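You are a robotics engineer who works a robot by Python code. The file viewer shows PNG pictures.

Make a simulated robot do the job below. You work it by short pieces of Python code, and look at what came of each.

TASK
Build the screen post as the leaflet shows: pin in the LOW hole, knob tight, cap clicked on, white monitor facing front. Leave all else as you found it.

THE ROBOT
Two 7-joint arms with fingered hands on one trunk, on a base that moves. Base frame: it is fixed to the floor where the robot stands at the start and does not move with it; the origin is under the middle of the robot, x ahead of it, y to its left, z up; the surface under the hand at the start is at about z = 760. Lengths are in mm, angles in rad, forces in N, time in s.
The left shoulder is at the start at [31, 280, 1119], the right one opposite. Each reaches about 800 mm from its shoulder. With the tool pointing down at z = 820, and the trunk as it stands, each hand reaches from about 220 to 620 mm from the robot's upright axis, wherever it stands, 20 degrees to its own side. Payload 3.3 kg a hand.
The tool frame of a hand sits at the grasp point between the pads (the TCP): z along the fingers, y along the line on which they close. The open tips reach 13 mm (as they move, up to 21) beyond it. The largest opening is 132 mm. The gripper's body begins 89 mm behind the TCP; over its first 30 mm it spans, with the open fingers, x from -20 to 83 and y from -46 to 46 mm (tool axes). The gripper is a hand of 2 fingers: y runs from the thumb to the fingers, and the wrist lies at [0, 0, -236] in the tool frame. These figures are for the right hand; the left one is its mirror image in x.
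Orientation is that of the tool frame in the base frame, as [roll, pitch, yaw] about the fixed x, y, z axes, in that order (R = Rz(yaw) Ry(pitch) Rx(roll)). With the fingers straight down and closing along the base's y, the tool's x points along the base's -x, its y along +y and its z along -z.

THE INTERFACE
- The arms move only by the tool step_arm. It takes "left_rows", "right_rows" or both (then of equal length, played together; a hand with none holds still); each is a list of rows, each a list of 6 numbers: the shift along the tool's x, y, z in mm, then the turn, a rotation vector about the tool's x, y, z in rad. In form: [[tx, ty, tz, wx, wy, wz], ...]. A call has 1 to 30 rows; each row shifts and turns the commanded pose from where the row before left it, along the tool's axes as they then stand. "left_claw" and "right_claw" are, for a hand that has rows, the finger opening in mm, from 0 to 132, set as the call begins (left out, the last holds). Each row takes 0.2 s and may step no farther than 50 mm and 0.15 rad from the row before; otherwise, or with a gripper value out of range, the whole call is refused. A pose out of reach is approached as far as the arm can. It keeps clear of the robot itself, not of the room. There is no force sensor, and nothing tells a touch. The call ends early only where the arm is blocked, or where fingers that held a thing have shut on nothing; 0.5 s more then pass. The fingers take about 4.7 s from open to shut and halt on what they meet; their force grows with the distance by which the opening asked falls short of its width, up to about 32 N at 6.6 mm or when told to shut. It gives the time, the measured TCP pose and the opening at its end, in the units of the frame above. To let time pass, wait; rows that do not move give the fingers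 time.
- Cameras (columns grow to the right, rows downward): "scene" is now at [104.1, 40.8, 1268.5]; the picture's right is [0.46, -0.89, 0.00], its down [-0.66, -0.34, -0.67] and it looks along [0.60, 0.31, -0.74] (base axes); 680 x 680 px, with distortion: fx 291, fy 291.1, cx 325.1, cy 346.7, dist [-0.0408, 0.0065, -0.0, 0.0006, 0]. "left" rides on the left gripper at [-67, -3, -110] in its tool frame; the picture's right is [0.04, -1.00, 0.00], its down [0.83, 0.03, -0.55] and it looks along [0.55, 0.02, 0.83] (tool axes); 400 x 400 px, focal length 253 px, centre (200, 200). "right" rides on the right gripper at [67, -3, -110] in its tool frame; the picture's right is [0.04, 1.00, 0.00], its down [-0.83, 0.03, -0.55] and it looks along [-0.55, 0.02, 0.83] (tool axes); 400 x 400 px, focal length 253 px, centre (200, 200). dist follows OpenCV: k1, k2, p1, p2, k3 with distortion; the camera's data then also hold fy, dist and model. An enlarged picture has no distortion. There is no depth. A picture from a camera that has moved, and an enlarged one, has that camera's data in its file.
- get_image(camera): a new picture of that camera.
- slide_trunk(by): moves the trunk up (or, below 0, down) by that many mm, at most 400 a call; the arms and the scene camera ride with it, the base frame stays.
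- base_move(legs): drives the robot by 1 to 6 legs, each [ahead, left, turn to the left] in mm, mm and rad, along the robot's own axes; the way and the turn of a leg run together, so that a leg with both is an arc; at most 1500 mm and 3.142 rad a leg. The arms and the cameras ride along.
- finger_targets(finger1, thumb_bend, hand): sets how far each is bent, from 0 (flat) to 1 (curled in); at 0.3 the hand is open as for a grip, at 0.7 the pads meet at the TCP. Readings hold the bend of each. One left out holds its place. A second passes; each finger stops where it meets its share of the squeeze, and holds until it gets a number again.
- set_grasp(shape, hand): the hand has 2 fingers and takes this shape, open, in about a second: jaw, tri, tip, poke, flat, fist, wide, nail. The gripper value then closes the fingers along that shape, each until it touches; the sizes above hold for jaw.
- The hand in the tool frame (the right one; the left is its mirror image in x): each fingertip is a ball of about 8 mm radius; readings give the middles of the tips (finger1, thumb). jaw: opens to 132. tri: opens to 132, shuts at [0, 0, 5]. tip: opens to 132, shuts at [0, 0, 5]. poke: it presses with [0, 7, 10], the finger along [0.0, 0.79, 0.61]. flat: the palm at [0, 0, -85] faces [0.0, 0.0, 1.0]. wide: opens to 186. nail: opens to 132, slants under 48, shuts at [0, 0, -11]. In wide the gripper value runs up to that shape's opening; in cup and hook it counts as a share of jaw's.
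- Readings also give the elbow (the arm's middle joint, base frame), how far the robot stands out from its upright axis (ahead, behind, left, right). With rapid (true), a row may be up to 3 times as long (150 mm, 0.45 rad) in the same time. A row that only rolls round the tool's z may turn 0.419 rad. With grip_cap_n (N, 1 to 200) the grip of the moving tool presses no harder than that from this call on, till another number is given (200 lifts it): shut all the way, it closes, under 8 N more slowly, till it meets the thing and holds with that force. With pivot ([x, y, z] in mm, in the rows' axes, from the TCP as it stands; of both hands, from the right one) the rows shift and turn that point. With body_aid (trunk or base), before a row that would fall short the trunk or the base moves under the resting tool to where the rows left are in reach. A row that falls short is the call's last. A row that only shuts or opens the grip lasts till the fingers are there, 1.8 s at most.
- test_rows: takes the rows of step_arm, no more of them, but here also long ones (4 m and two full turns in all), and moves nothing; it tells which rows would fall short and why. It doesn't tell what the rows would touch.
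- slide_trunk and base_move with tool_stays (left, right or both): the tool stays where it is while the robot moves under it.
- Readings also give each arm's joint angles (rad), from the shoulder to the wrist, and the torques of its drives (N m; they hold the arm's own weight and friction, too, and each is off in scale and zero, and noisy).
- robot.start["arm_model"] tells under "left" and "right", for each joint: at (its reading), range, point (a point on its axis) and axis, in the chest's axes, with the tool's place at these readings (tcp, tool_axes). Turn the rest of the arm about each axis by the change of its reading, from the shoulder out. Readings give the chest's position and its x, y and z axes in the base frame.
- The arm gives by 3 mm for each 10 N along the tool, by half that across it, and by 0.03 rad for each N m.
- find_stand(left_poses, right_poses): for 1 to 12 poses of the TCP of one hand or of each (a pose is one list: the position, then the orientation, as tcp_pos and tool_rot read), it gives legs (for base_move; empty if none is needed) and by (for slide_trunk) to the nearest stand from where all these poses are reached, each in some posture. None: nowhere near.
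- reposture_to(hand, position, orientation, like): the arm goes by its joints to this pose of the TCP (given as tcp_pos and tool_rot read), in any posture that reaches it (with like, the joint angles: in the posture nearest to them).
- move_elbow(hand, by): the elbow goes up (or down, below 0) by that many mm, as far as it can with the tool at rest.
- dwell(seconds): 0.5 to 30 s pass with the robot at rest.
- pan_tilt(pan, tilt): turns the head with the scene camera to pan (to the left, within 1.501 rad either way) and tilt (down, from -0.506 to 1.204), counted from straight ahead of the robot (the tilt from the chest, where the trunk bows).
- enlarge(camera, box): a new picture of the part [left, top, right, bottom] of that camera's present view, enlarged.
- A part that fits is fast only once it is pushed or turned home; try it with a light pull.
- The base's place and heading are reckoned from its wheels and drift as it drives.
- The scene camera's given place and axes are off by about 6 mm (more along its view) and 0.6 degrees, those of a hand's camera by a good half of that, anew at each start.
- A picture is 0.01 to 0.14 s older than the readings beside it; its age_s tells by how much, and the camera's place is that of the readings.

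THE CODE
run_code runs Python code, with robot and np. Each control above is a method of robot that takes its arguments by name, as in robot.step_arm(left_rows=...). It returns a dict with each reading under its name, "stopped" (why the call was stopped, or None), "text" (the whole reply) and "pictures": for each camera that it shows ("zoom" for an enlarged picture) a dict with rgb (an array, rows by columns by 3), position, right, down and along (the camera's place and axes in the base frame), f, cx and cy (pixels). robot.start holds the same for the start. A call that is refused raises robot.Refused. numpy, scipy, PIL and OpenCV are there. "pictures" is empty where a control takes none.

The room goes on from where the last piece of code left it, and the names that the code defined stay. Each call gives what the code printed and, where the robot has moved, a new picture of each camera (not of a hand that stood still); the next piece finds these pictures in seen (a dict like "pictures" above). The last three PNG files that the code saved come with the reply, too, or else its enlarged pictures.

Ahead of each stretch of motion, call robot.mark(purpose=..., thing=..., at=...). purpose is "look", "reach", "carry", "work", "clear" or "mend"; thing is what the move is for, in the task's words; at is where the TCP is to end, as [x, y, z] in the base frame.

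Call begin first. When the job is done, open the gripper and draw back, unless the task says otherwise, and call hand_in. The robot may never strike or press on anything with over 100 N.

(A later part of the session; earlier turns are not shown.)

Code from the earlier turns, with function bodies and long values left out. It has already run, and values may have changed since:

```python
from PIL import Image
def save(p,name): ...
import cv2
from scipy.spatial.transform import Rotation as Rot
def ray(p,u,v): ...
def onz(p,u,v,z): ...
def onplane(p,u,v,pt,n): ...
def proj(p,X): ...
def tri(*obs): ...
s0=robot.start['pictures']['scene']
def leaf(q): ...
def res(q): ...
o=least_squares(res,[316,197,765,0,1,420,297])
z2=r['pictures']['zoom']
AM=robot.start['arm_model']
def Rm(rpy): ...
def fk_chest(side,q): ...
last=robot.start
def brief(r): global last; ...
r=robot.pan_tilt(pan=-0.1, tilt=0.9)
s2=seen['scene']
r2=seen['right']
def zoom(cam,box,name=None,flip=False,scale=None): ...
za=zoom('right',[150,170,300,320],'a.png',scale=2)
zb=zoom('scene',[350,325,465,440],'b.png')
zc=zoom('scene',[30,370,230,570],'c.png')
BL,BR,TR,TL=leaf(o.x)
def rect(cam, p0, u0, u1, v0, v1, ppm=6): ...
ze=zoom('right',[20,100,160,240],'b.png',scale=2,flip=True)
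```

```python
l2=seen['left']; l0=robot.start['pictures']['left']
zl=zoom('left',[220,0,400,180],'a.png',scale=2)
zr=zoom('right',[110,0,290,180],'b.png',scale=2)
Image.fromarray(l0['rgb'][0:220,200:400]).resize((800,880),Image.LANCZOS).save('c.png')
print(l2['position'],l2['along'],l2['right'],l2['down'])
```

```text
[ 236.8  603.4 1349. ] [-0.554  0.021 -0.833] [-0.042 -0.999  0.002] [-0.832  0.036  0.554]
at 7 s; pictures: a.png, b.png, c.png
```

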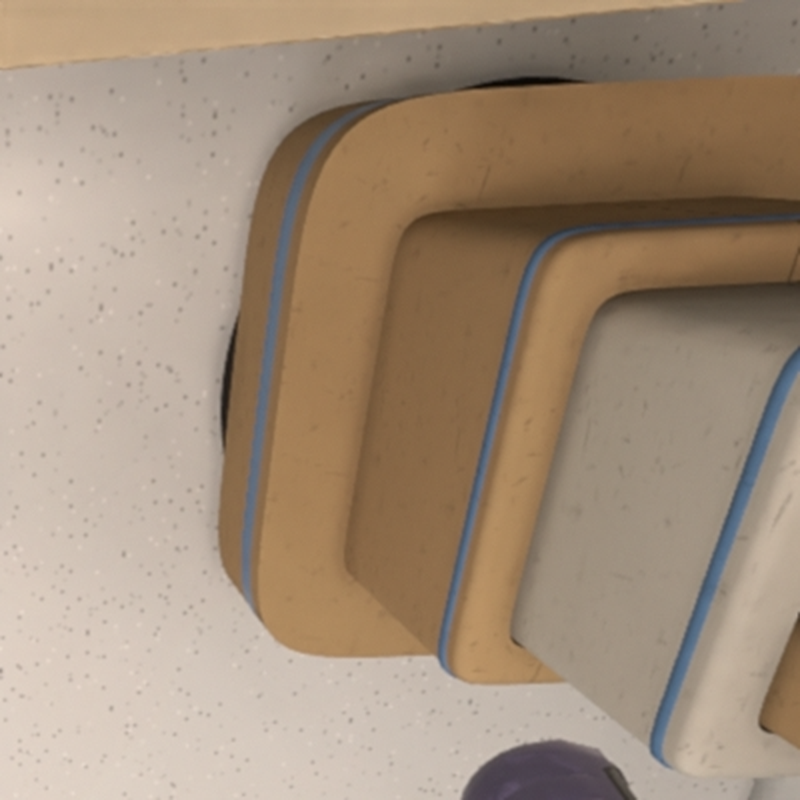

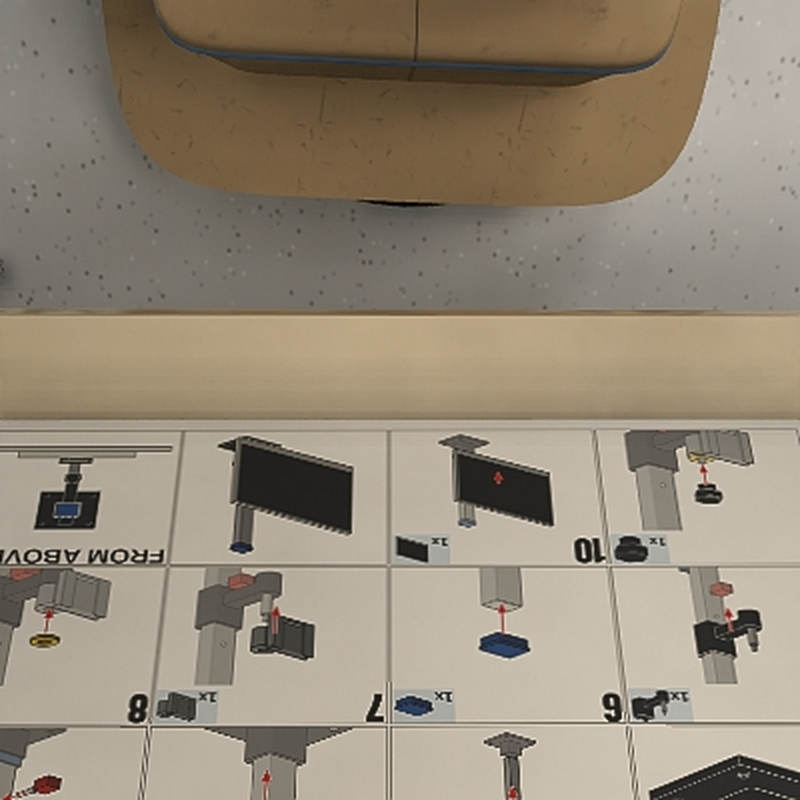

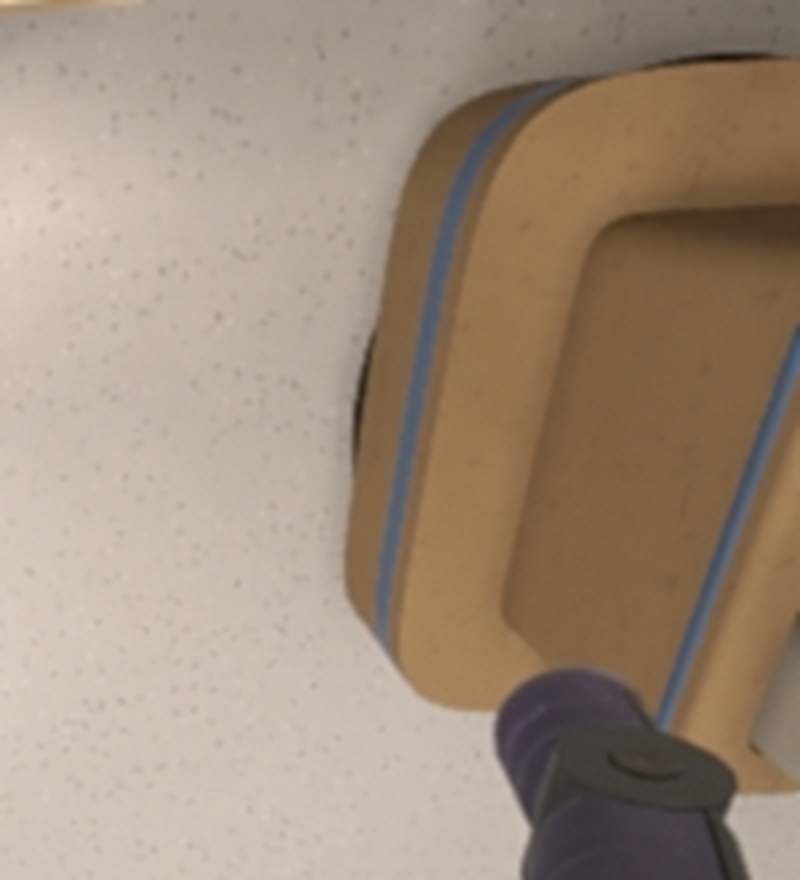

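```python
for name,f,b,l in [('base',(650,80),(350,657),(290,380)),('st1 bottom',(480,210),(360,590),(368,400)),('st1 top',(700,220),(500,683),(478,440)),('st2 bottom',(680,288),(520,648),(550,470))]:
    print(name)
    for z in range(200,760,50):
        print('  ',z,onz(zl,f[0]/2,f[1]/2,z)[0].round(),onz(zl,b[0]/2,b[1]/2,z)[0].round(),onz(zl,l[0]/2,l[1]/2,z)[1].round())
for z in range(200,760,50): print(z,onz(zr,415/2,66/2,z),onz(zr,150/2,2/2,z),onz(zr,682/2,2/2,z), '|',onz(zr,415/2,202/2,z))
for z in range(600,1000,50): print(z,onz(zl,720/2,550/2,z),onz(zl,700/2,774/2,z))
```

```text
base
   200 253.0 -247.0 251.0
   250 253.0 -226.0 266.0
   300 252.0 -205.0 282.0
   350 251.0 -184.0 297.0
   400 251.0 -163.0 312.0
   450 250.0 -142.0 328.0
   500 249.0 -121.0 343.0
   550 248.0 -100.0 358.0
   600 248.0 -79.0 374.0
   650 247.0 -58.0 389.0
   700 246.0 -36.0 404.0
   750 245.0 -15.0 420.0
st1 bottom
   200 166.0 -173.0 174.0
   250 169.0 -155.0 193.0
   300 172.0 -137.0 211.0
   350 175.0 -119.0 230.0
   400 178.0 -102.0 249.0
   450 181.0 -84.0 267.0
   500 184.0 -66.0 286.0
   550 187.0 -48.0 305.0
   600 190.0 -30.0 323.0
   650 194.0 -12.0 342.0
   700 197.0 5.0 361.0
   750 200.0 23.0 379.0
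st1 top
   200 150.0 -285.0 60.0
   250 154.0 -262.0 84.0
   300 157.0 -239.0 108.0
   350 161.0 -216.0 131.0
   400 165.0 -194.0 155.0
   450 169.0 -171.0 178.0
   500 173.0 -148.0 202.0
   550 176.0 -126.0 226.0
   600 180.0 -103.0 249.0
   650 184.0 -80.0 273.0
   700 188.0 -58.0 297.0
   750 192.0 -35.0 320.0
st2 bottom
   200 97.0 -245.0 -17.0
   250 103.0 -224.0 10.0
   300 109.0 -203.0 37.0
   350 115.0 -182.0 64.0
   400 121.0 -161.0 91.0
   450 127.0 -140.0 118.0
   500 133.0 -119.0 145.0
   550 139.0 -98.0 172.0
   600 146.0 -77.0 199.0
   650 152.0 -56.0 226.0
   700 158.0 -35.0 253.0
   750 164.0 -14.0 280.0
200 [161.788  -2.809 200.   ] [ 128.807 -219.799  200.   ] [110.945 211.488 200.   ] | [258.264   1.92  200.   ]
250 [164.152  -3.12  250.   ] [ 132.597 -210.733  250.   ] [115.506 201.916 250.   ] | [256.459   1.405 250.   ]
300 [166.517  -3.43  300.   ] [ 136.387 -201.666  300.   ] [120.068 192.345 300.   ] | [254.654   0.89  300.   ]
350 [168.881  -3.741 350.   ] [ 140.176 -192.6    350.   ] [124.63  182.773 350.   ] | [252.849   0.374 350.   ]
400 [171.245  -4.052 400.   ] [ 143.966 -183.533  400.   ] [129.191 173.201 400.   ] | [251.045  -0.141 400.   ]
450 [173.61   -4.363 450.   ] [ 147.756 -174.467  450.   ] [133.753 163.63  450.   ] | [249.24   -0.656 450.   ]
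500 [175.974  -4.674 500.   ] [ 151.545 -165.4    500.   ] [138.314 154.058 500.   ] | [247.435  -1.171 500.   ]
550 [178.339  -4.984 550.   ] [ 155.335 -156.334  550.   ] [142.876 144.486 550.   ] | [245.63   -1.686 550.   ]
600 [180.703  -5.295 600.   ] [ 159.125 -147.267  600.   ] [147.438 134.915 600.   ] | [243.825  -2.201 600.   ]
650 [183.067  -5.606 650.   ] [ 162.914 -138.201  650.   ] [151.999 125.343 650.   ] | [242.02   -2.716 650.   ]
700 [185.432  -5.917 700.   ] [ 166.704 -129.134  700.   ] [156.561 115.771 700.   ] | [240.216  -3.231 700.   ]
750 [187.796  -6.227 750.   ] [ 170.494 -120.067  750.   ] [161.122 106.2   750.   ] | [238.411  -3.746 750.   ]
600 [-13.081  70.993 600.   ] [-183.571   25.826  600.   ]
650 [  3.6   106.534 650.   ] [-155.509   64.382  650.   ]
700 [ 20.281 142.075 700.   ] [-127.447  102.938  700.   ]
750 [ 36.962 177.617 750.   ] [-99.385 141.495 750.   ]
800 [ 53.643 213.158 800.   ] [-71.322 180.051 800.   ]
850 [ 70.324 248.699 850.   ] [-43.26  218.607 850.   ]
900 [ 87.005 284.24  900.   ] [-15.198 257.164 900.   ]
950 [103.686 319.781 950.   ] [ 12.864 295.72  950.   ]
at 7 s; pictures: none, as the robot has not moved
```

```python
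import time
def rod(a,t):
    K=np.array([[0,-a[2],a[1]],[a[2],0,-a[0]],[-a[1],a[0],0]]); return np.eye(3)+np.sin(t)*K+(1-np.cos(t))*K@K
MM={s:dict(P=np.array(AM[s]['point']),A=np.array(AM[s]['axis'])/np.linalg.norm(AM[s]['axis'],axis=1)[:,None],at=np.array(AM[s]['at']),lim=np.array(AM[s]['range']),tcp=np.array(AM[s]['tcp']),T=np.array(AM[s]['tool_axes']).T) for s in AM}
def fk(side,q,ch):
    m=MM[side]; R=ch[1].copy(); t=ch[0].copy(); pts=np.zeros((7,3)); axs=np.zeros((7,3))
    for i in range(7):
        p=R@m['P'][i]+t; a=R@m['A'][i]; pts[i]=p; axs[i]=a
        Ri=rod(a,q[i]-m['at'][i]); R=Ri@R; t=Ri@(t-p)+p
    return R@m['tcp']+t, R@m['T'], pts, axs
def Rz(a): return rod(np.array([0,0,1.]),a)
def Ry(a): return rod(np.array([0,1.,0]),a)
def Rx(a): return rod(np.array([1.,0,0]),a)
def chest(r=None):
    r=r or last
    return np.array(r['chest position'],float), Rot.from_matrix(np.array(r['chest axes']).T).as_matrix()
def chest_at(x,y,h,z): return np.array([x,y,z])+Rz(h)@np.array([3.,4,0]), Rz(h)
def rv(R): return Rot.from_matrix(R).as_rotvec()
def ik(side,p,R,ch,q0,it=60,margin=0.02):
    q=np.array(q0,float); lim=MM[side]['lim']; lo=lim[:,0]+margin; hi=lim[:,1]-margin
    for k in range(it):
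        t,T,pts,axs=fk(side,q,ch)
        e=np.concatenate([(p-t)/300,rv(R@T.T)])
        if np.linalg.norm(e)<1e-3: return q,True
        J=np.vstack([np.cross(axs,t-pts).T/300,axs.T]); w=np.ones(7)
        for _ in range(3):
            Jw=J*w; dq=Jw.T@np.linalg.solve(Jw@Jw.T+1e-3*np.eye(6),e)
            bad=((q<=lo+1e-6)&(dq<0))|((q>=hi-1e-6)&(dq>0))
            if not bad.any(): break
            w[bad]=0
        n=np.abs(dq).max()
        if n>0.4: dq*=0.4/n
        q=np.clip(q+dq,lo,hi)
    return q,False
def pose(side,r=None):
    r=r or last; return np.array(r[side+'_tcp_pos'],float),Rm(r[side+'_tool_rot'])
last=r
for rr in (robot.start,last):
  for s in ('left','right'):
    t,T,pts,axs=fk(s,rr[s+'_joint angles'],chest(rr)); print(t-rr[s+'_tcp_pos'],rv(T@pose(s,rr)[1].T),pts[3]-rr[s+'_elbow'])
# obstacles
LBL,LBR,LTR,LTL=leaf(o.x)
def d_leaf(X):
    ex=(LBR-LBL);w=np.linalg.norm(ex);ex=ex/w; ez=(LTL-LBL);h=np.linalg.norm(ez);ez=ez/h
    D=X-LBL; a=np.clip(D@ex,0,w); b=np.clip(D@ez,0,h)
    return np.linalg.norm(D-a[:,None]*ex-b[:,None]*ez,axis=1)
def d_box(X,c,half,yaw=0.04):
    D=np.abs((X-np.array(c))@Rz(yaw))-np.array(half)
    return np.linalg.norm(np.maximum(D,0),axis=1)+np.minimum(D.max(1),0)
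OBS={'leaf':d_leaf,'rwall':lambda X:X[:,1]-(-520+0.04*X[:,0]),'bwall':lambda X:(925-0.04*X[:,1])-X[:,0],'table':lambda X:d_box(X,[580,110,745],[305,570,17]),
     'monitor':lambda X:d_box(X,[415,473,795],[130,210,35])}
def spheres(side,q,ch):
    t,T,pts,axs=fk(side,q,ch); S=[];N=[]
    def seg(a,b,r,n,name):
        for s in np.linspace(0,1,n): S.append([*(a+(b-a)*s),r]);N.append(name)
    seg(pts[0],pts[1],68,2,'sh'); seg(pts[1],pts[3],58,8,'upper'); seg(pts[3],pts[4],52,6,'fore'); seg(pts[4],pts[5],52,3,'wrist')
    seg(pts[5],t-T[:,2]*135,45,4,'hand'); sg=1 if side=='right' else -1
    seg(t+T@[0,-25,-110],t+T@[0,25,-110],24,3,'palm')
    seg(t+T@[67*sg,0,-112],t+T@[60*sg,0,-140],22,2,'cam')
    return np.array(S),N
def clear(side,q,ch,skip=()):
    S,N=spheres(side,q,ch); best=(1e9,'','')
    for k,f in OBS.items():
        if k in skip: continue
        d=f(S[:,:3])-S[:,3]; i=d.argmin()
        if d[i]<best[0]: best=(round(float(d[i])),k,N[i])
    return best
rng=np.random.default_rng(0)
def sols(side,p,R,ch,n=14):
    lim=MM[side]['lim']; out=[]
    for k in range(n):
        q,ok=ik(side,np.array(p,float),R,ch,lim[:,0]+(lim[:,1]-lim[:,0])*(0.15+0.7*rng.random(7)),it=40)
        if ok: out.append(q)
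    return out
def frame(z,y):
    z=np.array(z,float);z/=np.linalg.norm(z); y=np.array(y,float); y=y-z*(y@z); y/=np.linalg.norm(y)
    return np.column_stack([np.cross(y,z),y,z])
def show(side,p,R,ch,n=14,top=4):
    ss=sols(side,p,R,ch,n); ss.sort(key=lambda q:-clear(side,q,ch)[0])
    for q in ss[:top]: print('   ',q.round(2),'elb',fk(side,q,ch)[2][3].round(),clear(side,q,ch))
    if not ss: print('    none')
t0=time.time()
a=np.radians(40)
for h in (30,45,60,75):
  for z in (1150,1250):
    ch=chest_at(120,-20,np.radians(h),z)
    for sg in (1,-1):
        print(h,z,sg); show('right',[845,60,775],frame([0,np.sin(a),-np.cos(a)],[sg,0,0]),ch,top=2)
print(time.time()-t0)
print('chair',onz(l2,122,250,0),onz(l2,170,278,0))
```

```text
[-3.71  -4.742  4.314] [ 0.001 -0.007  0.001] [-1.174 -1.357  1.435]
[-3.008 -3.176  3.168] [ 0.006 -0.003 -0.002] [-0.954 -1.562  2.58 ]
[-2.761 -0.455  4.126] [ 0.001 -0.005  0.002] [ 2.913  2.585 -0.847]
[-3.308 -0.808  1.366] [ 0.004 -0.001 -0.002] [ 1.801 -1.206  2.73 ]
30 1150 1
    none
30 1150 -1
    none
30 1250 1
    none
30 1250 -1
    none
45 1150 1
    [ 1.25  0.61 -2.08  0.21 -0.28  1.04  2.8 ] elb [ 601. -139. 1057.] (16, 'leaf', 'upper')
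    [ 1.25  0.61 -2.08  0.21 -0.28  1.04  2.8 ] elb [ 601. -139. 1057.] (15, 'leaf', 'upper')
45 1150 -1
    [ 1.26  0.62 -2.09  0.24 -0.27  1.03 -0.34] elb [ 602. -142. 1059.] (17, 'leaf', 'upper')
    [ 1.25  0.61 -2.08  0.21 -0.28  1.04 -0.34] elb [ 601. -139. 1057.] (16, 'leaf', 'upper')
45 1250 1
    none
45 1250 -1
    none
60 1150 1
    [ 0.87  0.97  0.32  0.05 -1.3  -0.56  1.2 ] elb [ 652. -145. 1069.] (32, 'bwall', 'palm')
    [ 0.87  0.97  0.32  0.05 -1.3  -0.56  1.19] elb [ 652. -145. 1069.] (32, 'bwall', 'palm')
60 1150 -1
    [ 0.74  1.14 -0.67  0.66 -1.13  0.36 -1.17] elb [ 649. -176. 1063.] (32, 'bwall', 'palm')
    [ 0.75  1.12 -0.62  0.62 -1.16  0.33 -1.21] elb [ 648. -172. 1062.] (32, 'bwall', 'palm')
60 1250 1
    [ 0.81  0.67  1.51  0.19  0.32 -1.17 -0.62] elb [ 623. -110. 1105.] (32, 'bwall', 'palm')
    [ 0.81  0.67  1.51  0.18  0.32 -1.17 -0.62] elb [ 624. -111. 1106.] (32, 'bwall', 'palm')
60 1250 -1
    [ 0.81  0.87 -1.57  0.22 -0.31  0.95 -0.62] elb [ 624. -112. 1106.] (32, 'bwall', 'palm')
    [ 0.81  0.67  1.51  0.19  0.32 -1.17  2.52] elb [ 623. -110. 1105.] (32, 'bwall', 'palm')
75 1150 1
    [ 1.12  1.72 -2.1   1.22  0.08  0.65  2.9 ] elb [ 670. -172. 1145.] (31, 'bwall', 'palm')
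    [ 0.89  1.7  -1.96  1.22  0.2   0.64  2.98] elb [ 672. -165. 1149.] (31, 'bwall', 'palm')
75 1150 -1
    [ 0.64  1.69 -1.79  1.21  0.31  0.63 -0.09] elb [ 674. -158. 1152.] (31, 'bwall', 'palm')
    [-0.85  1.22  0.69  1.07 -0.91  0.48 -0.95] elb [ 652. -192. 1078.] (31, 'bwall', 'palm')
75 1250 1
    [-0.14  1.29 -0.85  0.79  0.11  0.75  2.81] elb [ 660. -140. 1147.] (32, 'bwall', 'palm')
    [ 2.94  1.87  2.48  0.79 -0.06  0.75  2.67] elb [ 658. -143. 1145.] (32, 'bwall', 'palm')
75 1250 -1
    [ 0.05  1.13 -0.31  0.43 -0.85  0.7  -1.23] elb [ 654. -108. 1120.] (32, 'bwall', 'palm')
    [ 0.49  1.01  2.22  0.06  0.88 -1.02  1.84] elb [ 656.  -92. 1121.] (32, 'bwall', 'palm')
1.8400423526763916
chair [-1077.886  1231.255     0.   ] [-1404.889   911.21      0.   ]
at 7 s; pictures: none, as the robot has not moved
```

```python
def zat(cam,X,half,name=None,flip=False,scale=None,p0=None):
    p0=p0 or robot.get_image(camera=cam)['pictures'][cam]
    u,v=proj(p0,X); W=p0['rgb'].shape[0]
    u=min(max(u,half),W-half); v=min(max(v,half),W-half)
    if scale is None and cam!='scene': scale=2
    p=zoom(cam,[round(u-half),round(v-half),round(u-half)+2*half,round(v-half)+2*half],name,flip,scale); p['cam']=cam
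    return p
P={}
P['r2_foot']=zat('right',[735,8,790],33,'a.png')
P['r2_post']=zat('right',[780,120,780],33)
P['r2_head']=zat('right',[680,-240,790],33)
P['r2_knob']=zat('right',[420,-310,780],40)
P['r2_leaf']=zoom('right',[70,40,330,300])
P['s2_leaf']=zoom('scene',[205,315,405,515])
P['s2_head']=zat('scene',[660,-300,780],57,'b.png')
P['s2_mon']=zat('scene',[415,473,820],57,'c.png')
print({k:(round(v['f']),v['rgb'].shape) for k,v in P.items()})
print('pin tip',tri((zb,455,185),(z2,443,385)))
print('pin head top',tri((zb,372,118),(z2,389,364)))
print('pivot top',tri((zb,333,220),(z2,383,396)))
print('sleeve top ctr',tri((zb,334,401),(z2,421,486)))
print('ring top ctr',tri((zb,492,383),(z2,503,467)))
print('loop top ctr',tri((zb,551,383),(z2,530,457)))
print('knob top',tri((zb,398,630),(z2,505,603)))
print('head hole',tri((zb,196,106),(ze,400-324/2,400-57/2)))
for n,uv,z in [('ring',(449,343),774),('ring',(519,341),774),('ring',(536,424),774),('ring',(463,425),774),('loop',(569,358),774),('loop',(581,409),774),
  ('slv',(280,360),825),('slv',(385,369),825),('slv',(391,443),825),('slv',(281,431),825),('boss',(312,273),795),('pinhead',(372,118),780),('pintip',(455,185),768),('plate',(308,122),815),('plate',(195,165),815)]: print(n,onz(zb,*uv,z))
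```

```text
{'r2_foot': (1531, (400, 400, 3)), 'r2_post': (1531, (400, 400, 3)), 'r2_head': (1531, (400, 400, 3)), 'r2_knob': (1263, (400, 400, 3)), 'r2_leaf': (389, (400, 400, 3)), 's2_leaf': (971, (680, 680, 3)), 's2_head': (1720, (680, 680, 3)), 's2_mon': (1613, (680, 680, 3))}
pin tip (array([ 648.414, -416.772,  761.495]), [1.4, 1.4])
pin head top (array([ 690.885, -376.625,  776.34 ]), [0.4, 0.4])
pivot top (array([ 577.379, -305.792,  840.996]), [0.6, 0.6])
sleeve top ctr (array([ 479.47 , -282.365,  827.957]), [0.0, 0.0])
ring top ctr (array([ 514.584, -393.469,  765.368]), [0.1, 0.1])
loop top ctr (array([ 512.693, -424.59 ,  764.314]), [1.4, 1.4])
knob top (array([ 381.028, -297.088,  778.723]), [0.2, 0.2])
head hole (array([ 662.762, -251.527,  840.563]), [2.7, 2.7])
ring [ 536.23  -374.435  774.   ]
ring [ 533.681 -412.579  774.   ]
ring [ 483.928 -404.165  774.   ]
ring [ 487.162 -365.954  774.   ]
loop [ 520.718 -435.716  774.   ]
loop [ 490.147 -430.842  774.   ]
slv [ 506.484 -262.888  825.   ]
slv [ 496.182 -313.876  825.   ]
slv [ 455.734 -304.668  825.   ]
slv [ 467.424 -253.183  825.   ]
boss [ 574.692 -304.552  795.   ]
pinhead [ 687.986 -375.24   780.   ]
pintip [ 643.337 -414.692  768.   ]
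plate [ 662.216 -321.791  815.   ]
plate [ 638.59  -251.285  815.   ]
at 7 s; pictures: a.png, b.png, c.png
```

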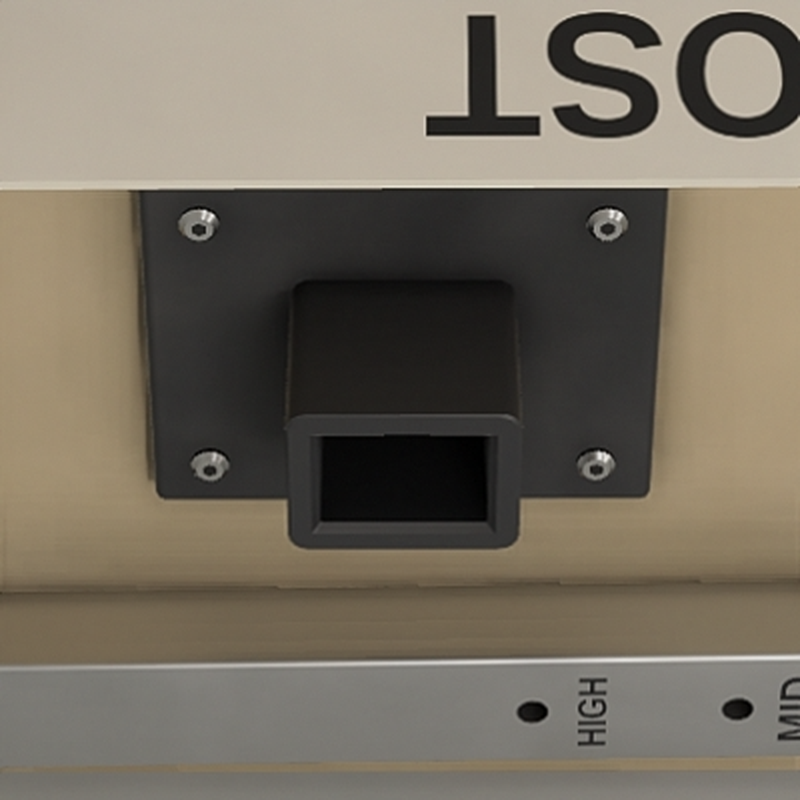

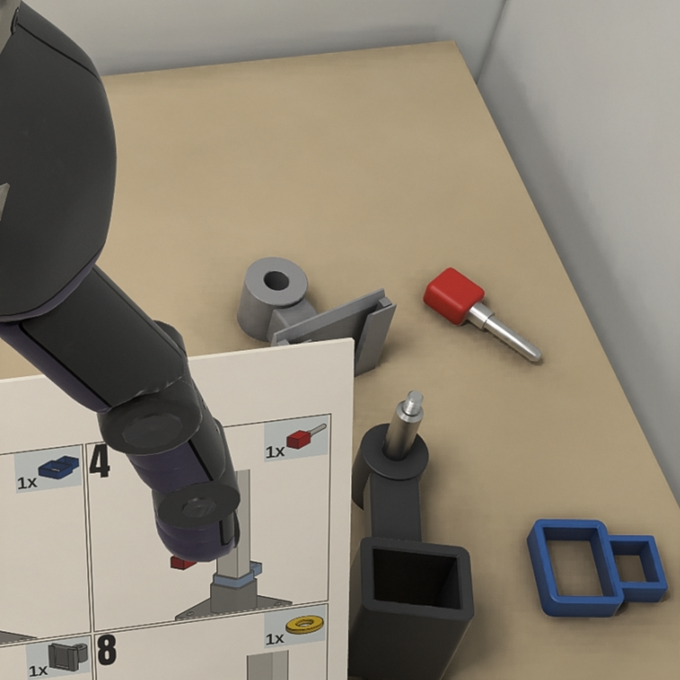

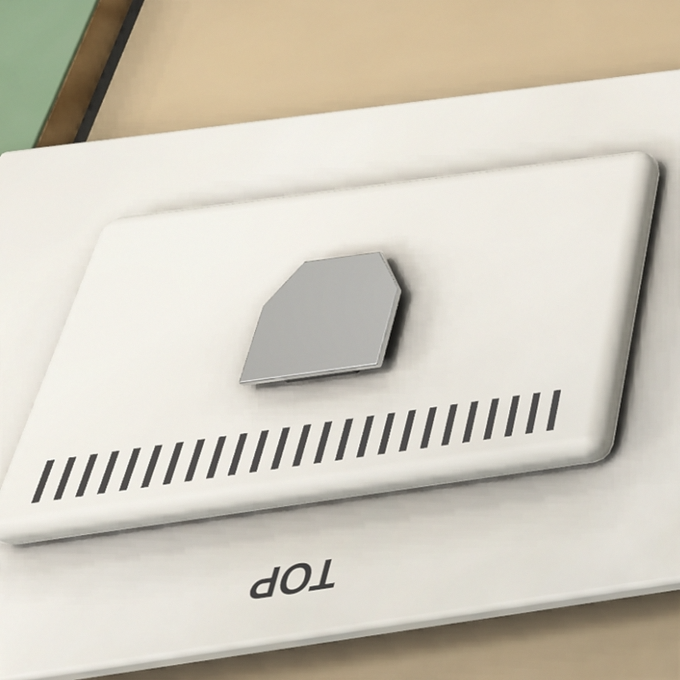

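```python
def leg_to(x,y,h):
    x0,y0,h0=last['robot x, y, heading']; d=Rz(-h0)[:2,:2]@np.array([x-x0,y-y0]); t=h-h0
    if abs(t)<1e-4: v=d
    else: v=np.linalg.solve(np.array([[np.sin(t),np.cos(t)-1],[1-np.cos(t),np.sin(t)]])/t,d)
    return [float(v[0]),float(v[1]),float(t)]
robot.mark(purpose="reach", thing="post", at=[845,60,775])
L=leg_to(115,0,np.radians(66)); print(L)
r=robot.base_move(legs=[L]); brief(r)
r=robot.pan_tilt(pan=-1.15,tilt=0.9); last=r
```

```text
[100.5357563068378, -62.4990845276711, 1.1539173063162576]
stopped: None t 10.5
left [-379.5, 398.7, 1239.3] [-3.137, 0.001, -1.982] w 131.8 elb [-173.1, 391.2, 1548.2] 
   q [2.07, 0.377, 1.351, 1.838, 1.463, 0.449, -2.292] tq [9.51, -3.7, -4.12, -1.49, -0.01, -0.03, 0.07]
right [229.9, 258.0, 1248.3] [-3.139, -0.003, -1.985] w 131.7 elb [418.9, 161.1, 1556.2] 
   q [2.061, -0.113, -1.545, 1.719, -1.461, 0.476, 1.866] tq [10.22, 2.69, 5.13, -2.99, 0.0, 0.02, -0.13]
base [108.2, 4.0, 1.159] chest [106.5, 6.6, 1418.8] [0.4, 0.9165, -0.0034] trunk [-701.0, 60.0] out [346.0, 289.0, 690.0, 335.0]
at 12 s; pictures: scene, right, left
```

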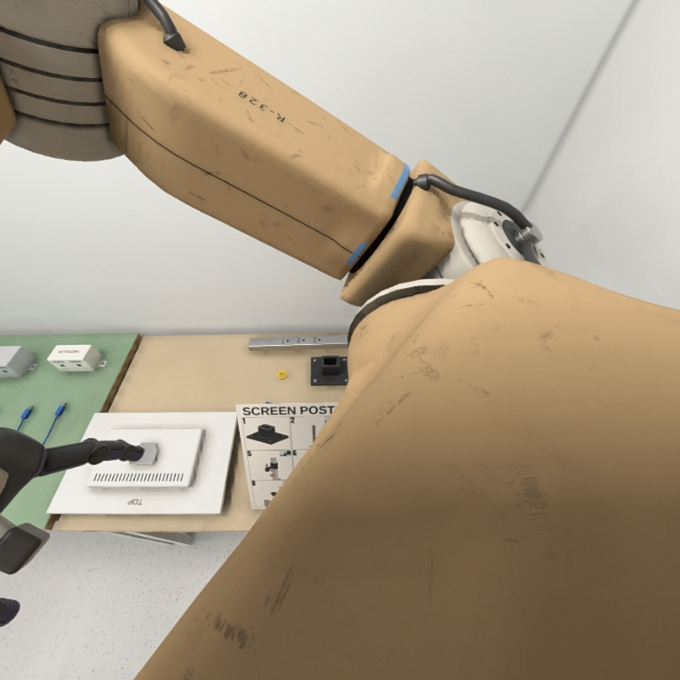

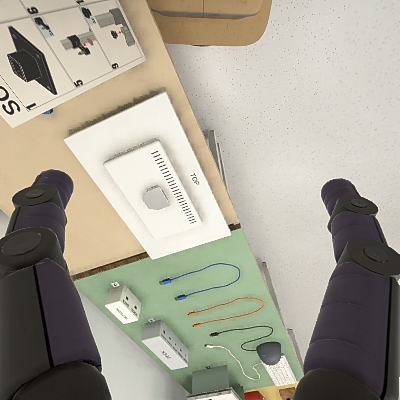

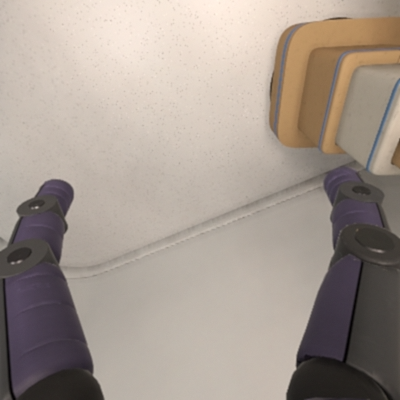

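```python
s3=seen['scene']; r3=seen['right']
P['s3_foot']=zoom('scene',[240,305,354,419],'a.png')
P['r3_cap']=zoom('right',[0,60,110,170],'b.png',scale=2)
P['r3_mon']=zoom('right',[55,80,240,265],'c.png',scale=2)
P['r3_plate']=zoom('right',[122,165,188,231])
P['s3_mon']=zoom('scene',[40,360,245,565])
P['s3_plate']=zoom('scene',[90,400,204,514])
print(onz(r3,48,111,775),onz(s3,268,403,775), onz(s3,282,375,763), onz(s3,331,362,820))
print(onz(seen['left'],100,268,0),onz(seen['left'],320,180,0))
```

```text
[577.047 207.275 775.   ] [600.59  189.029 775.   ] [708.913 158.847 763.   ] [722.177  -0.345 820.   ]
[-1721.698  -582.404     0.   ] [ -18.538 -542.416    0.   ]
at 12 s; pictures: a.png, b.png, c.png
```

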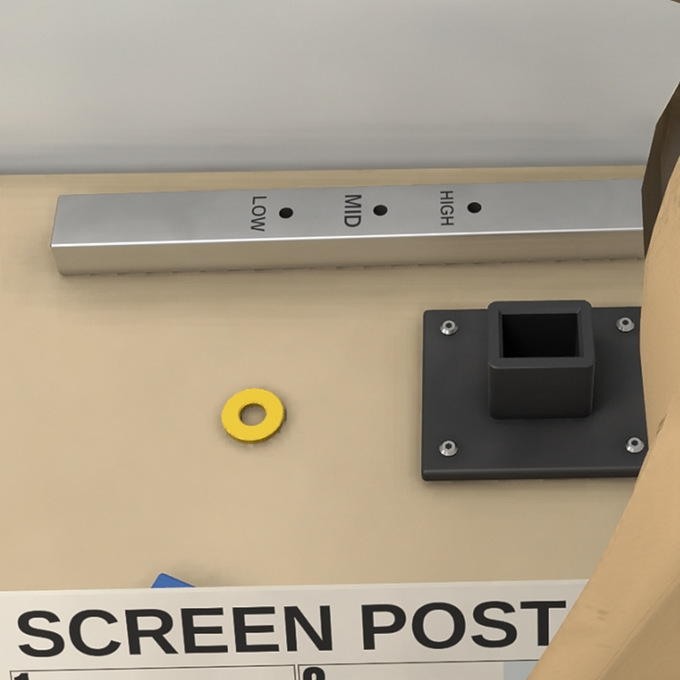

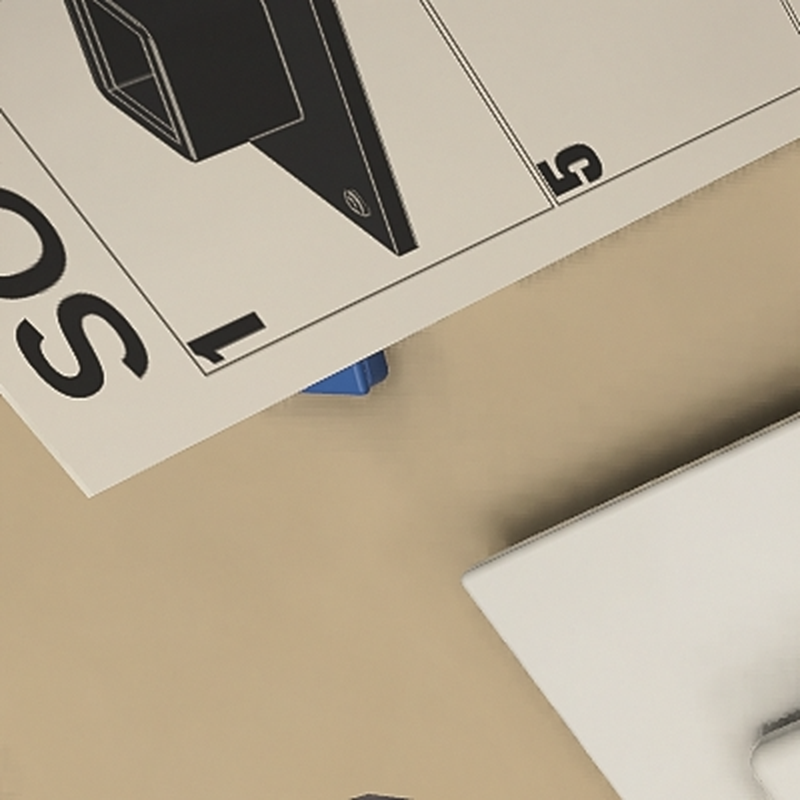

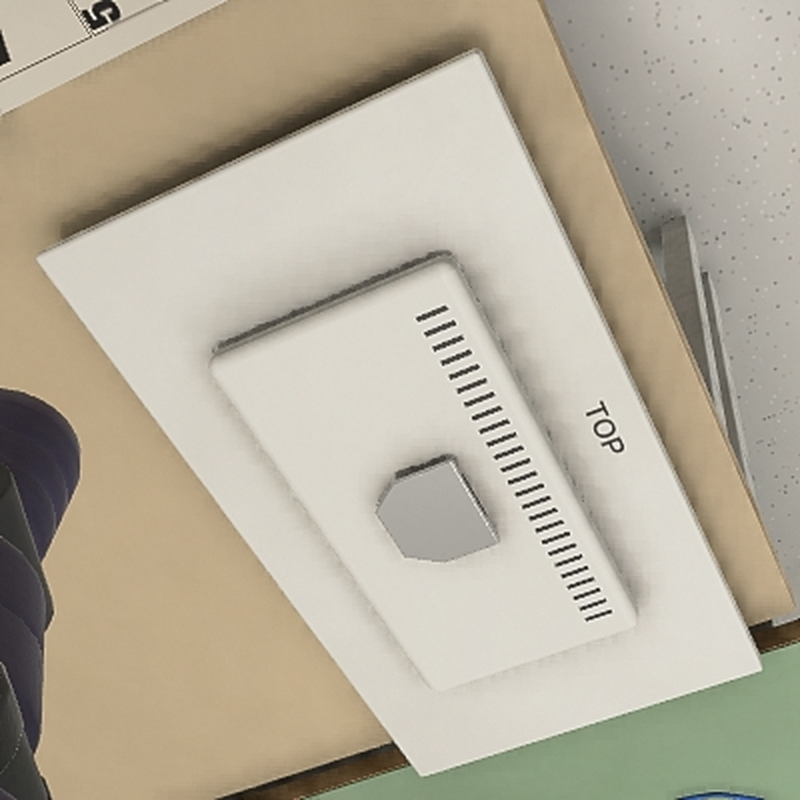

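```python
def interp(p0,R0,wps,step=40,astep=0.12):
    out=[]
    for w in wps:
        p1,R1=np.array(w[0],float),w[1]; st=w[2] if len(w)>2 else step
        ast=w[3] if len(w)>3 else astep
        dv=rv(R1@R0.T); n=max(1,int(np.ceil(max(np.linalg.norm(p1-p0)/st,np.linalg.norm(dv)/ast)-1e-6)))
        for i in range(1,n+1): out.append((p0+(p1-p0)*i/n,Rot.from_rotvec(dv*i/n).as_matrix()@R0))
        p0,R0=p1,R1
    return out
def to_rows(p0,R0,path):
    rows=[]
    for p,R in path:
        rows.append([float(v) for v in (*(R0.T@(p-p0)),*rv(R0.T@R))]); p0,R0=p,R
    return rows
def sim(side,wps,ch=None,q=None,start=None,every=3,skip=(),verbose=True):
    ch=ch or chest(); q=np.array(last[side+'_joint angles']) if q is None else q
    p0,R0=start or fk(side,q,ch)[:2]; path=interp(p0,R0,wps); worst=(1e9,); allok=True
    for i,(p,R) in enumerate(path):
        q,ok=ik(side,p,R,ch,q,margin=0.003); c=clear(side,q,ch,skip); worst=min(worst,c); allok&=ok
        if verbose and (i%every==0 or i==len(path)-1 or not ok): print(i,p.round(),ok,q.round(2),'elb',fk(side,q,ch)[2][3].round(),c)
        if not ok: break
    if verbose: print('worst',worst,'n',len(path))
    return q,allok,worst
CMD={}
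def go(side,wps,claw=None,step=40,astep=0.12,quiet=False,frm=None,**kw):
    global last
    p0,R0=frm or pose(side); path=interp(p0,R0,wps,step,astep); rows=to_rows(p0,R0,path)
    for i in range(0,len(rows),30):
        a={side+'_rows':rows[i:i+30]}
        if claw is not None and i==0: a[side+'_claw']=claw
        r=robot.step_arm(**a,**kw); last=r
        if r['stopped']: print('STOP',r['stopped']); break
    CMD[side]=path[-1]
    if not quiet: rep(side)
    return r
def rep(s,r=None):
    r=r or last; p,R=pose(s,r)
    e='' if s not in CMD else f"err {(p-CMD[s][0]).round(1)} {rv(R@CMD[s][1].T).round(3)}"
    print(s,'t',r['time'],p,r[s+'_tool_rot'],e,'w',r[s+'_gripper_width'],'elb',r[s+'_elbow'],'\n   q',r[s+'_joint angles'],'tq',r[s+'_joint torques'],'chest',r['chest position'],clear(s,np.array(r[s+'_joint angles']),chest(r)))
def test(side,wps):
    p0,R0=pose(side); r=robot.test_rows(**{side+'_rows':to_rows(p0,R0,[(np.array(w[0],float),w[1]) for w in wps])}); print(r['text'])
a=np.radians(28); yawP=0.05
Rp=Rz(yawP)@frame([0,np.sin(a),-np.cos(a)],[-1,0,0])
q1,_,_=sim('right',[([480,230,1240],Rot.from_rotvec(0.5*rv(Rp@pose('right')[1].T)).as_matrix()@pose('right')[1]),([720,60,1200],Rp)])
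c0=chest(); ch2=(c0[0]-[0,0,240],c0[1])
q2,_,_=sim('right',[([842,60,850],Rp),([842,60,775],Rp)],ch=ch2,q=q1,every=1)
Ri=Rz(0.044)@frame([np.cos(a),0,-np.sin(a)],[0,-1,0])
q3,_,_=sim('right',[([835,60,880],Rp),([735,8,1080],Ri),([735,8,1000],Ri)],ch=ch2,q=q2,every=2)
```

```text
0 [ 266.  251. 1248.] True [ 2.05  0.01 -1.54  1.85 -1.46  0.43  1.84] elb [ 453.  155. 1554.] (342, 'leaf', 'sh')
3 [ 373.  241. 1244.] True [ 2.04  0.39 -1.57  2.15 -1.46  0.32  1.65] elb [ 550.  104. 1546.] (313, 'leaf', 'palm')
6 [ 480.  230. 1240.] True [ 2.04  0.78 -1.64  2.23 -1.46  0.21  1.24] elb [ 624.   19. 1521.] (243, 'bwall', 'upper')
9 [ 570.  166. 1225.] True [ 2.09  1.28 -1.71  2.34 -1.46  0.15  0.78] elb [ 660. -110. 1472.] (212, 'bwall', 'upper')
11 [ 630.  124. 1215.] False [ 2.93  1.55 -2.56  2.24 -1.46  0.14  0.34] elb [ 650. -182. 1437.] (224, 'bwall', 'upper')
worst (212, 'bwall', 'upper') n 15
0 [660. 117. 957.] True [ 2.36  1.63 -2.04  2.11 -1.46  0.1   0.14] elb [ 646. -195. 1176.] (97, 'leaf', 'upper')
1 [690. 107. 939.] True [ 2.33  1.68 -2.07  1.98 -1.42  0.08 -0.06] elb [ 642. -205. 1165.] (92, 'leaf', 'upper')
2 [721.  98. 921.] True [ 2.3   1.7  -2.1   1.83 -1.37  0.09 -0.25] elb [ 639. -209. 1159.] (90, 'leaf', 'upper')
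3 [751.  88. 903.] True [ 2.27  1.7  -2.15  1.66 -1.29  0.12 -0.42] elb [ 640. -208. 1159.] (90, 'leaf', 'upper')
4 [781.  79. 886.] True [ 2.23  1.66 -2.22  1.48 -1.19  0.21 -0.57] elb [ 643. -202. 1164.] (89, 'bwall', 'wrist')
5 [812.  69. 868.] True [ 2.17  1.59 -2.32  1.29 -1.06  0.35 -0.67] elb [ 649. -186. 1172.] (58, 'bwall', 'wrist')
6 [842.  60. 850.] True [ 2.04  1.48 -2.43  1.08 -0.85  0.56 -0.69] elb [ 656. -161. 1181.] (27, 'bwall', 'wrist')
7 [842.  60. 812.] True [ 1.84  1.43 -2.48  1.07 -0.57  0.62 -0.54] elb [ 659. -150. 1173.] (28, 'bwall', 'wrist')
8 [842.  60. 775.] True [ 1.59  1.36 -2.48  1.01 -0.26  0.67 -0.36] elb [ 661. -133. 1159.] (28, 'bwall', 'wrist')
worst (27, 'bwall', 'wrist') n 9
0 [840.  60. 810.] True [ 1.89  1.43 -2.55  1.09 -0.54  0.62 -0.52] elb [ 659. -152. 1174.] (30, 'bwall', 'wrist')
2 [835.  60. 880.] True [ 2.3   1.52 -2.5   1.12 -1.06  0.47 -0.76] elb [ 653. -172. 1184.] (35, 'bwall', 'wrist')
4 [824.  54. 902.] True [ 2.45  1.56 -2.41  1.29 -1.3   0.18 -0.88] elb [ 651. -181. 1182.] (57, 'bwall', 'palm')
6 [813.  48. 924.] False [ 2.41  1.57 -2.23  1.47 -1.46 -0.02 -0.89] elb [ 650. -183. 1184.] (80, 'bwall', 'palm')
worst (30, 'bwall', 'wrist') n 23
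at 12 s; pictures: none, as the robot has not moved
```

```python
Rmid=frame([-0.3,0.35,-0.89],[-1,0.2,0]); Rpre=frame([-0.08,0.5,-0.86],[-1,-0.05,0])
w=[([480,230,1230],Rmid),([760,60,1190],Rpre)]
q1,_,_=sim('right',w); test('right',w)
q2,_,_=sim('right',[([842,60,850],Rp),([842,60,775],Rp)],ch=ch2,q=q1,every=1)
```

```text
0 [ 266.  251. 1246.] True [ 2.03  0.06 -1.52  1.91 -1.43  0.4   1.86] elb [ 468.  153. 1549.] (342, 'leaf', 'sh')
3 [ 373.  241. 1238.] True [ 1.94  0.6  -1.51  2.24 -1.36  0.25  1.57] elb [ 597.   70. 1514.] (267, 'bwall', 'upper')
6 [ 480.  230. 1230.] True [ 1.83  1.12 -1.52  2.19 -1.25  0.26  0.91] elb [ 660.  -57. 1460.] (209, 'bwall', 'upper')
9 [ 573.  173. 1217.] True [ 1.85  1.43 -1.55  2.15 -1.32  0.28  0.47] elb [ 659. -146. 1439.] (214, 'bwall', 'upper')
12 [ 667.  117. 1203.] True [ 1.84  1.65 -1.56  1.93 -1.38  0.28 -0.06] elb [ 642. -205. 1421.] (170, 'bwall', 'wrist')
15 [ 760.   60. 1190.] True [ 1.8   1.73 -1.57  1.54 -1.4   0.32 -0.61] elb [ 632. -225. 1415.] (96, 'bwall', 'wrist')
worst (96, 'bwall', 'wrist') n 16
every row is in reach
right fingertips at the last pose, as now bent (base frame): [[687.0, 56.0, 1189.0], [834.0, 67.0, 1182.0]]
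0 [780.  60. 925.] True [ 1.75  1.69 -1.64  1.44 -1.3   0.33 -0.67] elb [ 637. -215. 1176.] (79, 'bwall', 'wrist')
1 [801.  60. 900.] True [ 1.71  1.64 -1.72  1.32 -1.2   0.37 -0.73] elb [ 643. -201. 1176.] (62, 'bwall', 'wrist')
2 [821.  60. 875.] True [ 1.65  1.57 -1.8   1.19 -1.08  0.43 -0.76] elb [ 650. -183. 1175.] (45, 'bwall', 'wrist')
3 [842.  60. 850.] True [ 1.57  1.49 -1.87  1.04 -0.96  0.52 -0.77] elb [ 657. -160. 1171.] (28, 'bwall', 'wrist')
4 [842.  60. 812.] True [ 1.43  1.45 -1.93  1.02 -0.74  0.58 -0.68] elb [ 658. -152. 1161.] (28, 'bwall', 'wrist')
5 [842.  60. 775.] True [ 1.27  1.39 -1.97  0.97 -0.51  0.63 -0.56] elb [ 659. -139. 1146.] (28, 'bwall', 'wrist')
worst (28, 'bwall', 'wrist') n 6
at 12 s; pictures: scene
```

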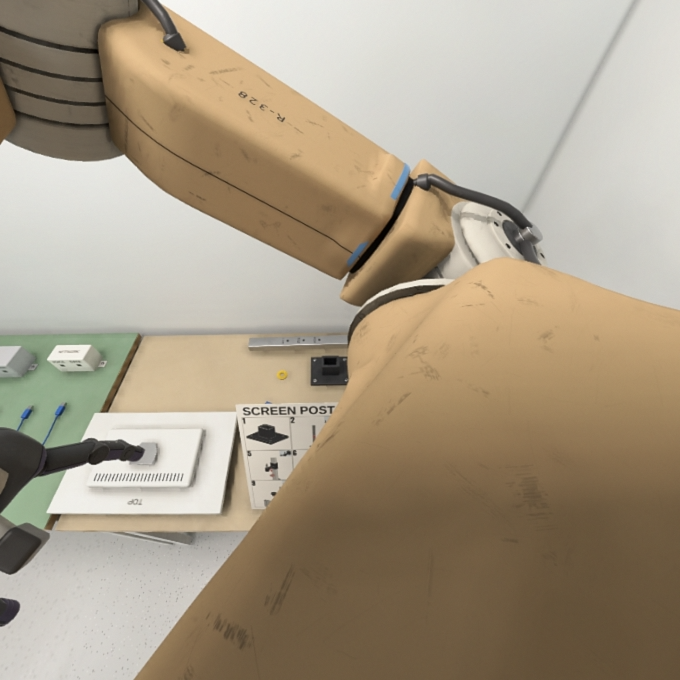

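```python
robot.mark(purpose="reach", thing="post", at=[842,60,775])
w=[([480,200,1230],Rmid),([750,10,1200],Rpre)]
q1,ok,wc=sim('right',w,verbose=False); print(ok,wc,q1)
if ok: go('right',w,claw=72)
```

```text
True (108, 'bwall', 'wrist') [ 1.674  1.868 -1.404  1.603 -1.463  0.366 -0.675]
right t 16.2 [ 753.4   10.7 1196.5] [3.086, 0.535, -1.517] err [ 3.4  0.7 -3.5] [0.005 0.001 0.004] w 72.1 elb [608.3, -266.4, 1440.2] 
   q [1.386, 1.894, -1.262, 1.627, -1.307, 0.45, -0.642] tq [1.68, 2.88, 6.32, -0.24, 0.52, 0.14, -0.05] chest [109.4, 2.9, 1416.8] (104, 'bwall', 'wrist')
at 16 s; pictures: scene, right
```

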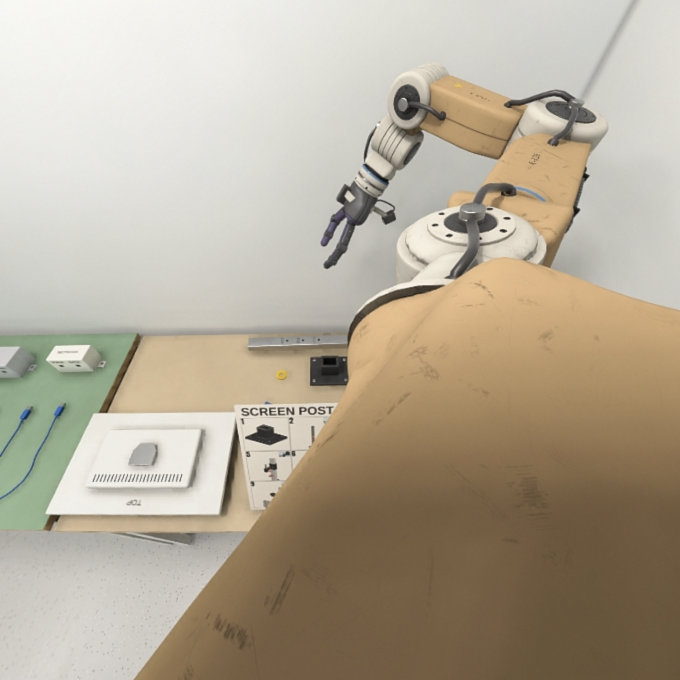

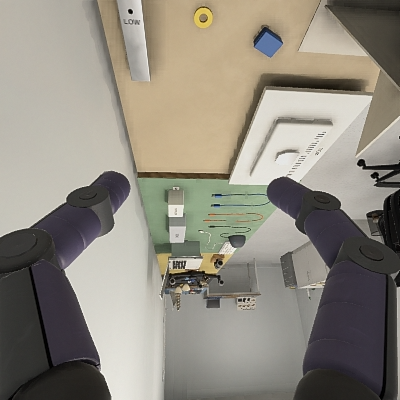

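```python
r4=seen['right']; s4=seen['scene']; ST={'r4':last}
P['r4_cap']=zoom('right',[185,0,295,110],'a.png',scale=2,flip=True)
P['r4_post']=zoom('right',[100,0,190,90])
P['r4_mon']=zoom('right',[220,20,400,200],'b.png',scale=2,flip=True)
P['s4_hand']=zoom('scene',[295,150,425,280],'c.png')
```

```text
at 16 s; pictures: a.png, b.png, c.png
```

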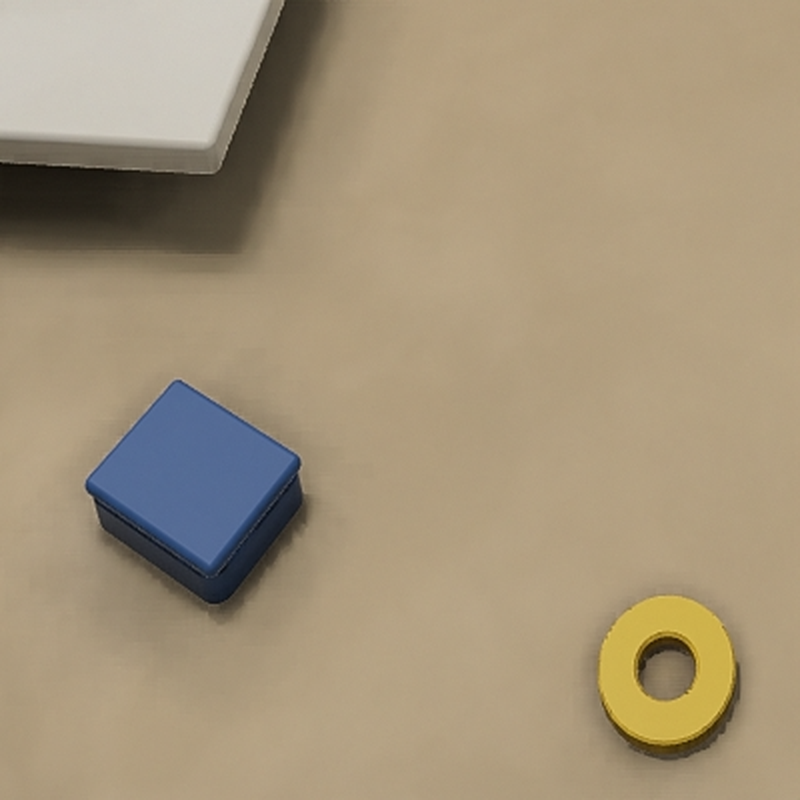

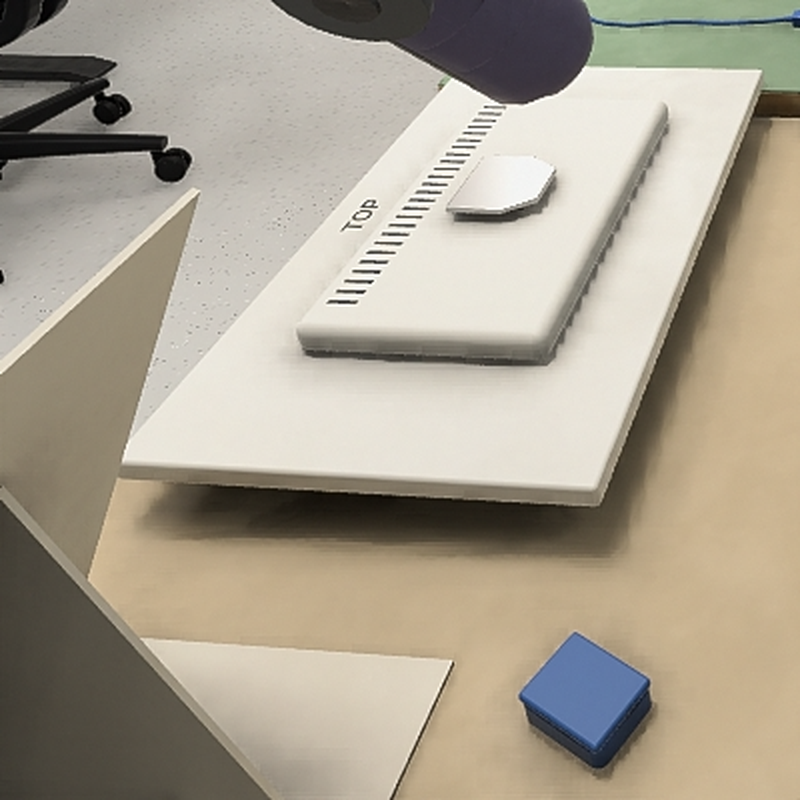

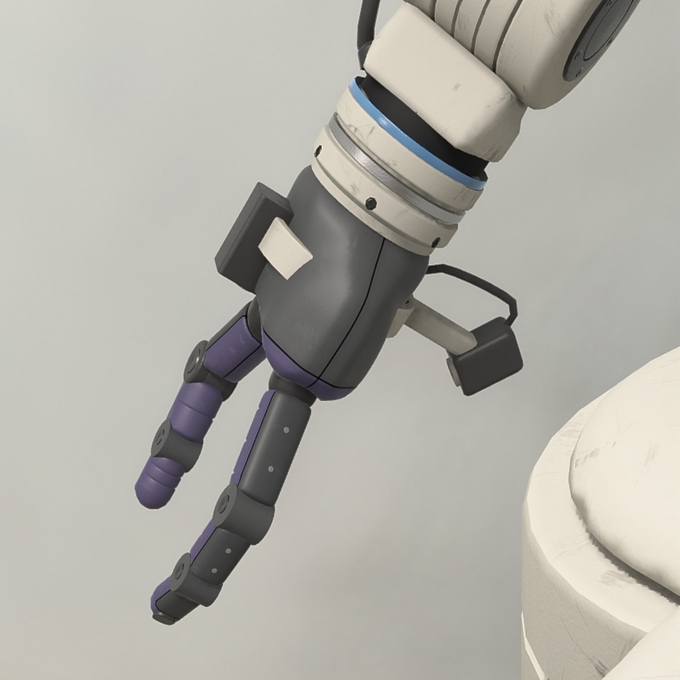

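```python
r=robot.slide_trunk(by=-225); brief(r); print(clear('right',np.array(last['right_joint angles']),chest()))
```

```text
stopped: None t 19.5
left [-378.2, 397.7, 1017.2] [-3.139, 0.001, -1.982] w 131.8 elb [-170.5, 396.3, 1324.0] 
   q [2.1, 0.386, 1.347, 1.838, 1.461, 0.452, -2.302] tq [9.5, -3.31, -3.99, -1.23, -0.04, -0.12, 0.06]
right [752.5, 9.1, 973.6] [3.085, 0.532, -1.516] w 72.1 elb [594.0, -262.0, 1273.5] 
   q [0.867, 2.035, -1.084, 1.726, -0.874, 0.611, -0.476] tq [1.34, 8.81, 6.1, -2.18, 0.56, 0.1, -0.13]
base [108.1, 3.9, 1.159] chest [111.2, 6.4, 1194.2] [0.4006, 0.9158, -0.0273] trunk [-476.0, 285.0] out [328.0, 289.0, 688.0, 697.0]
(106, 'bwall', 'wrist')
at 20 s; pictures: scene, right, left
```

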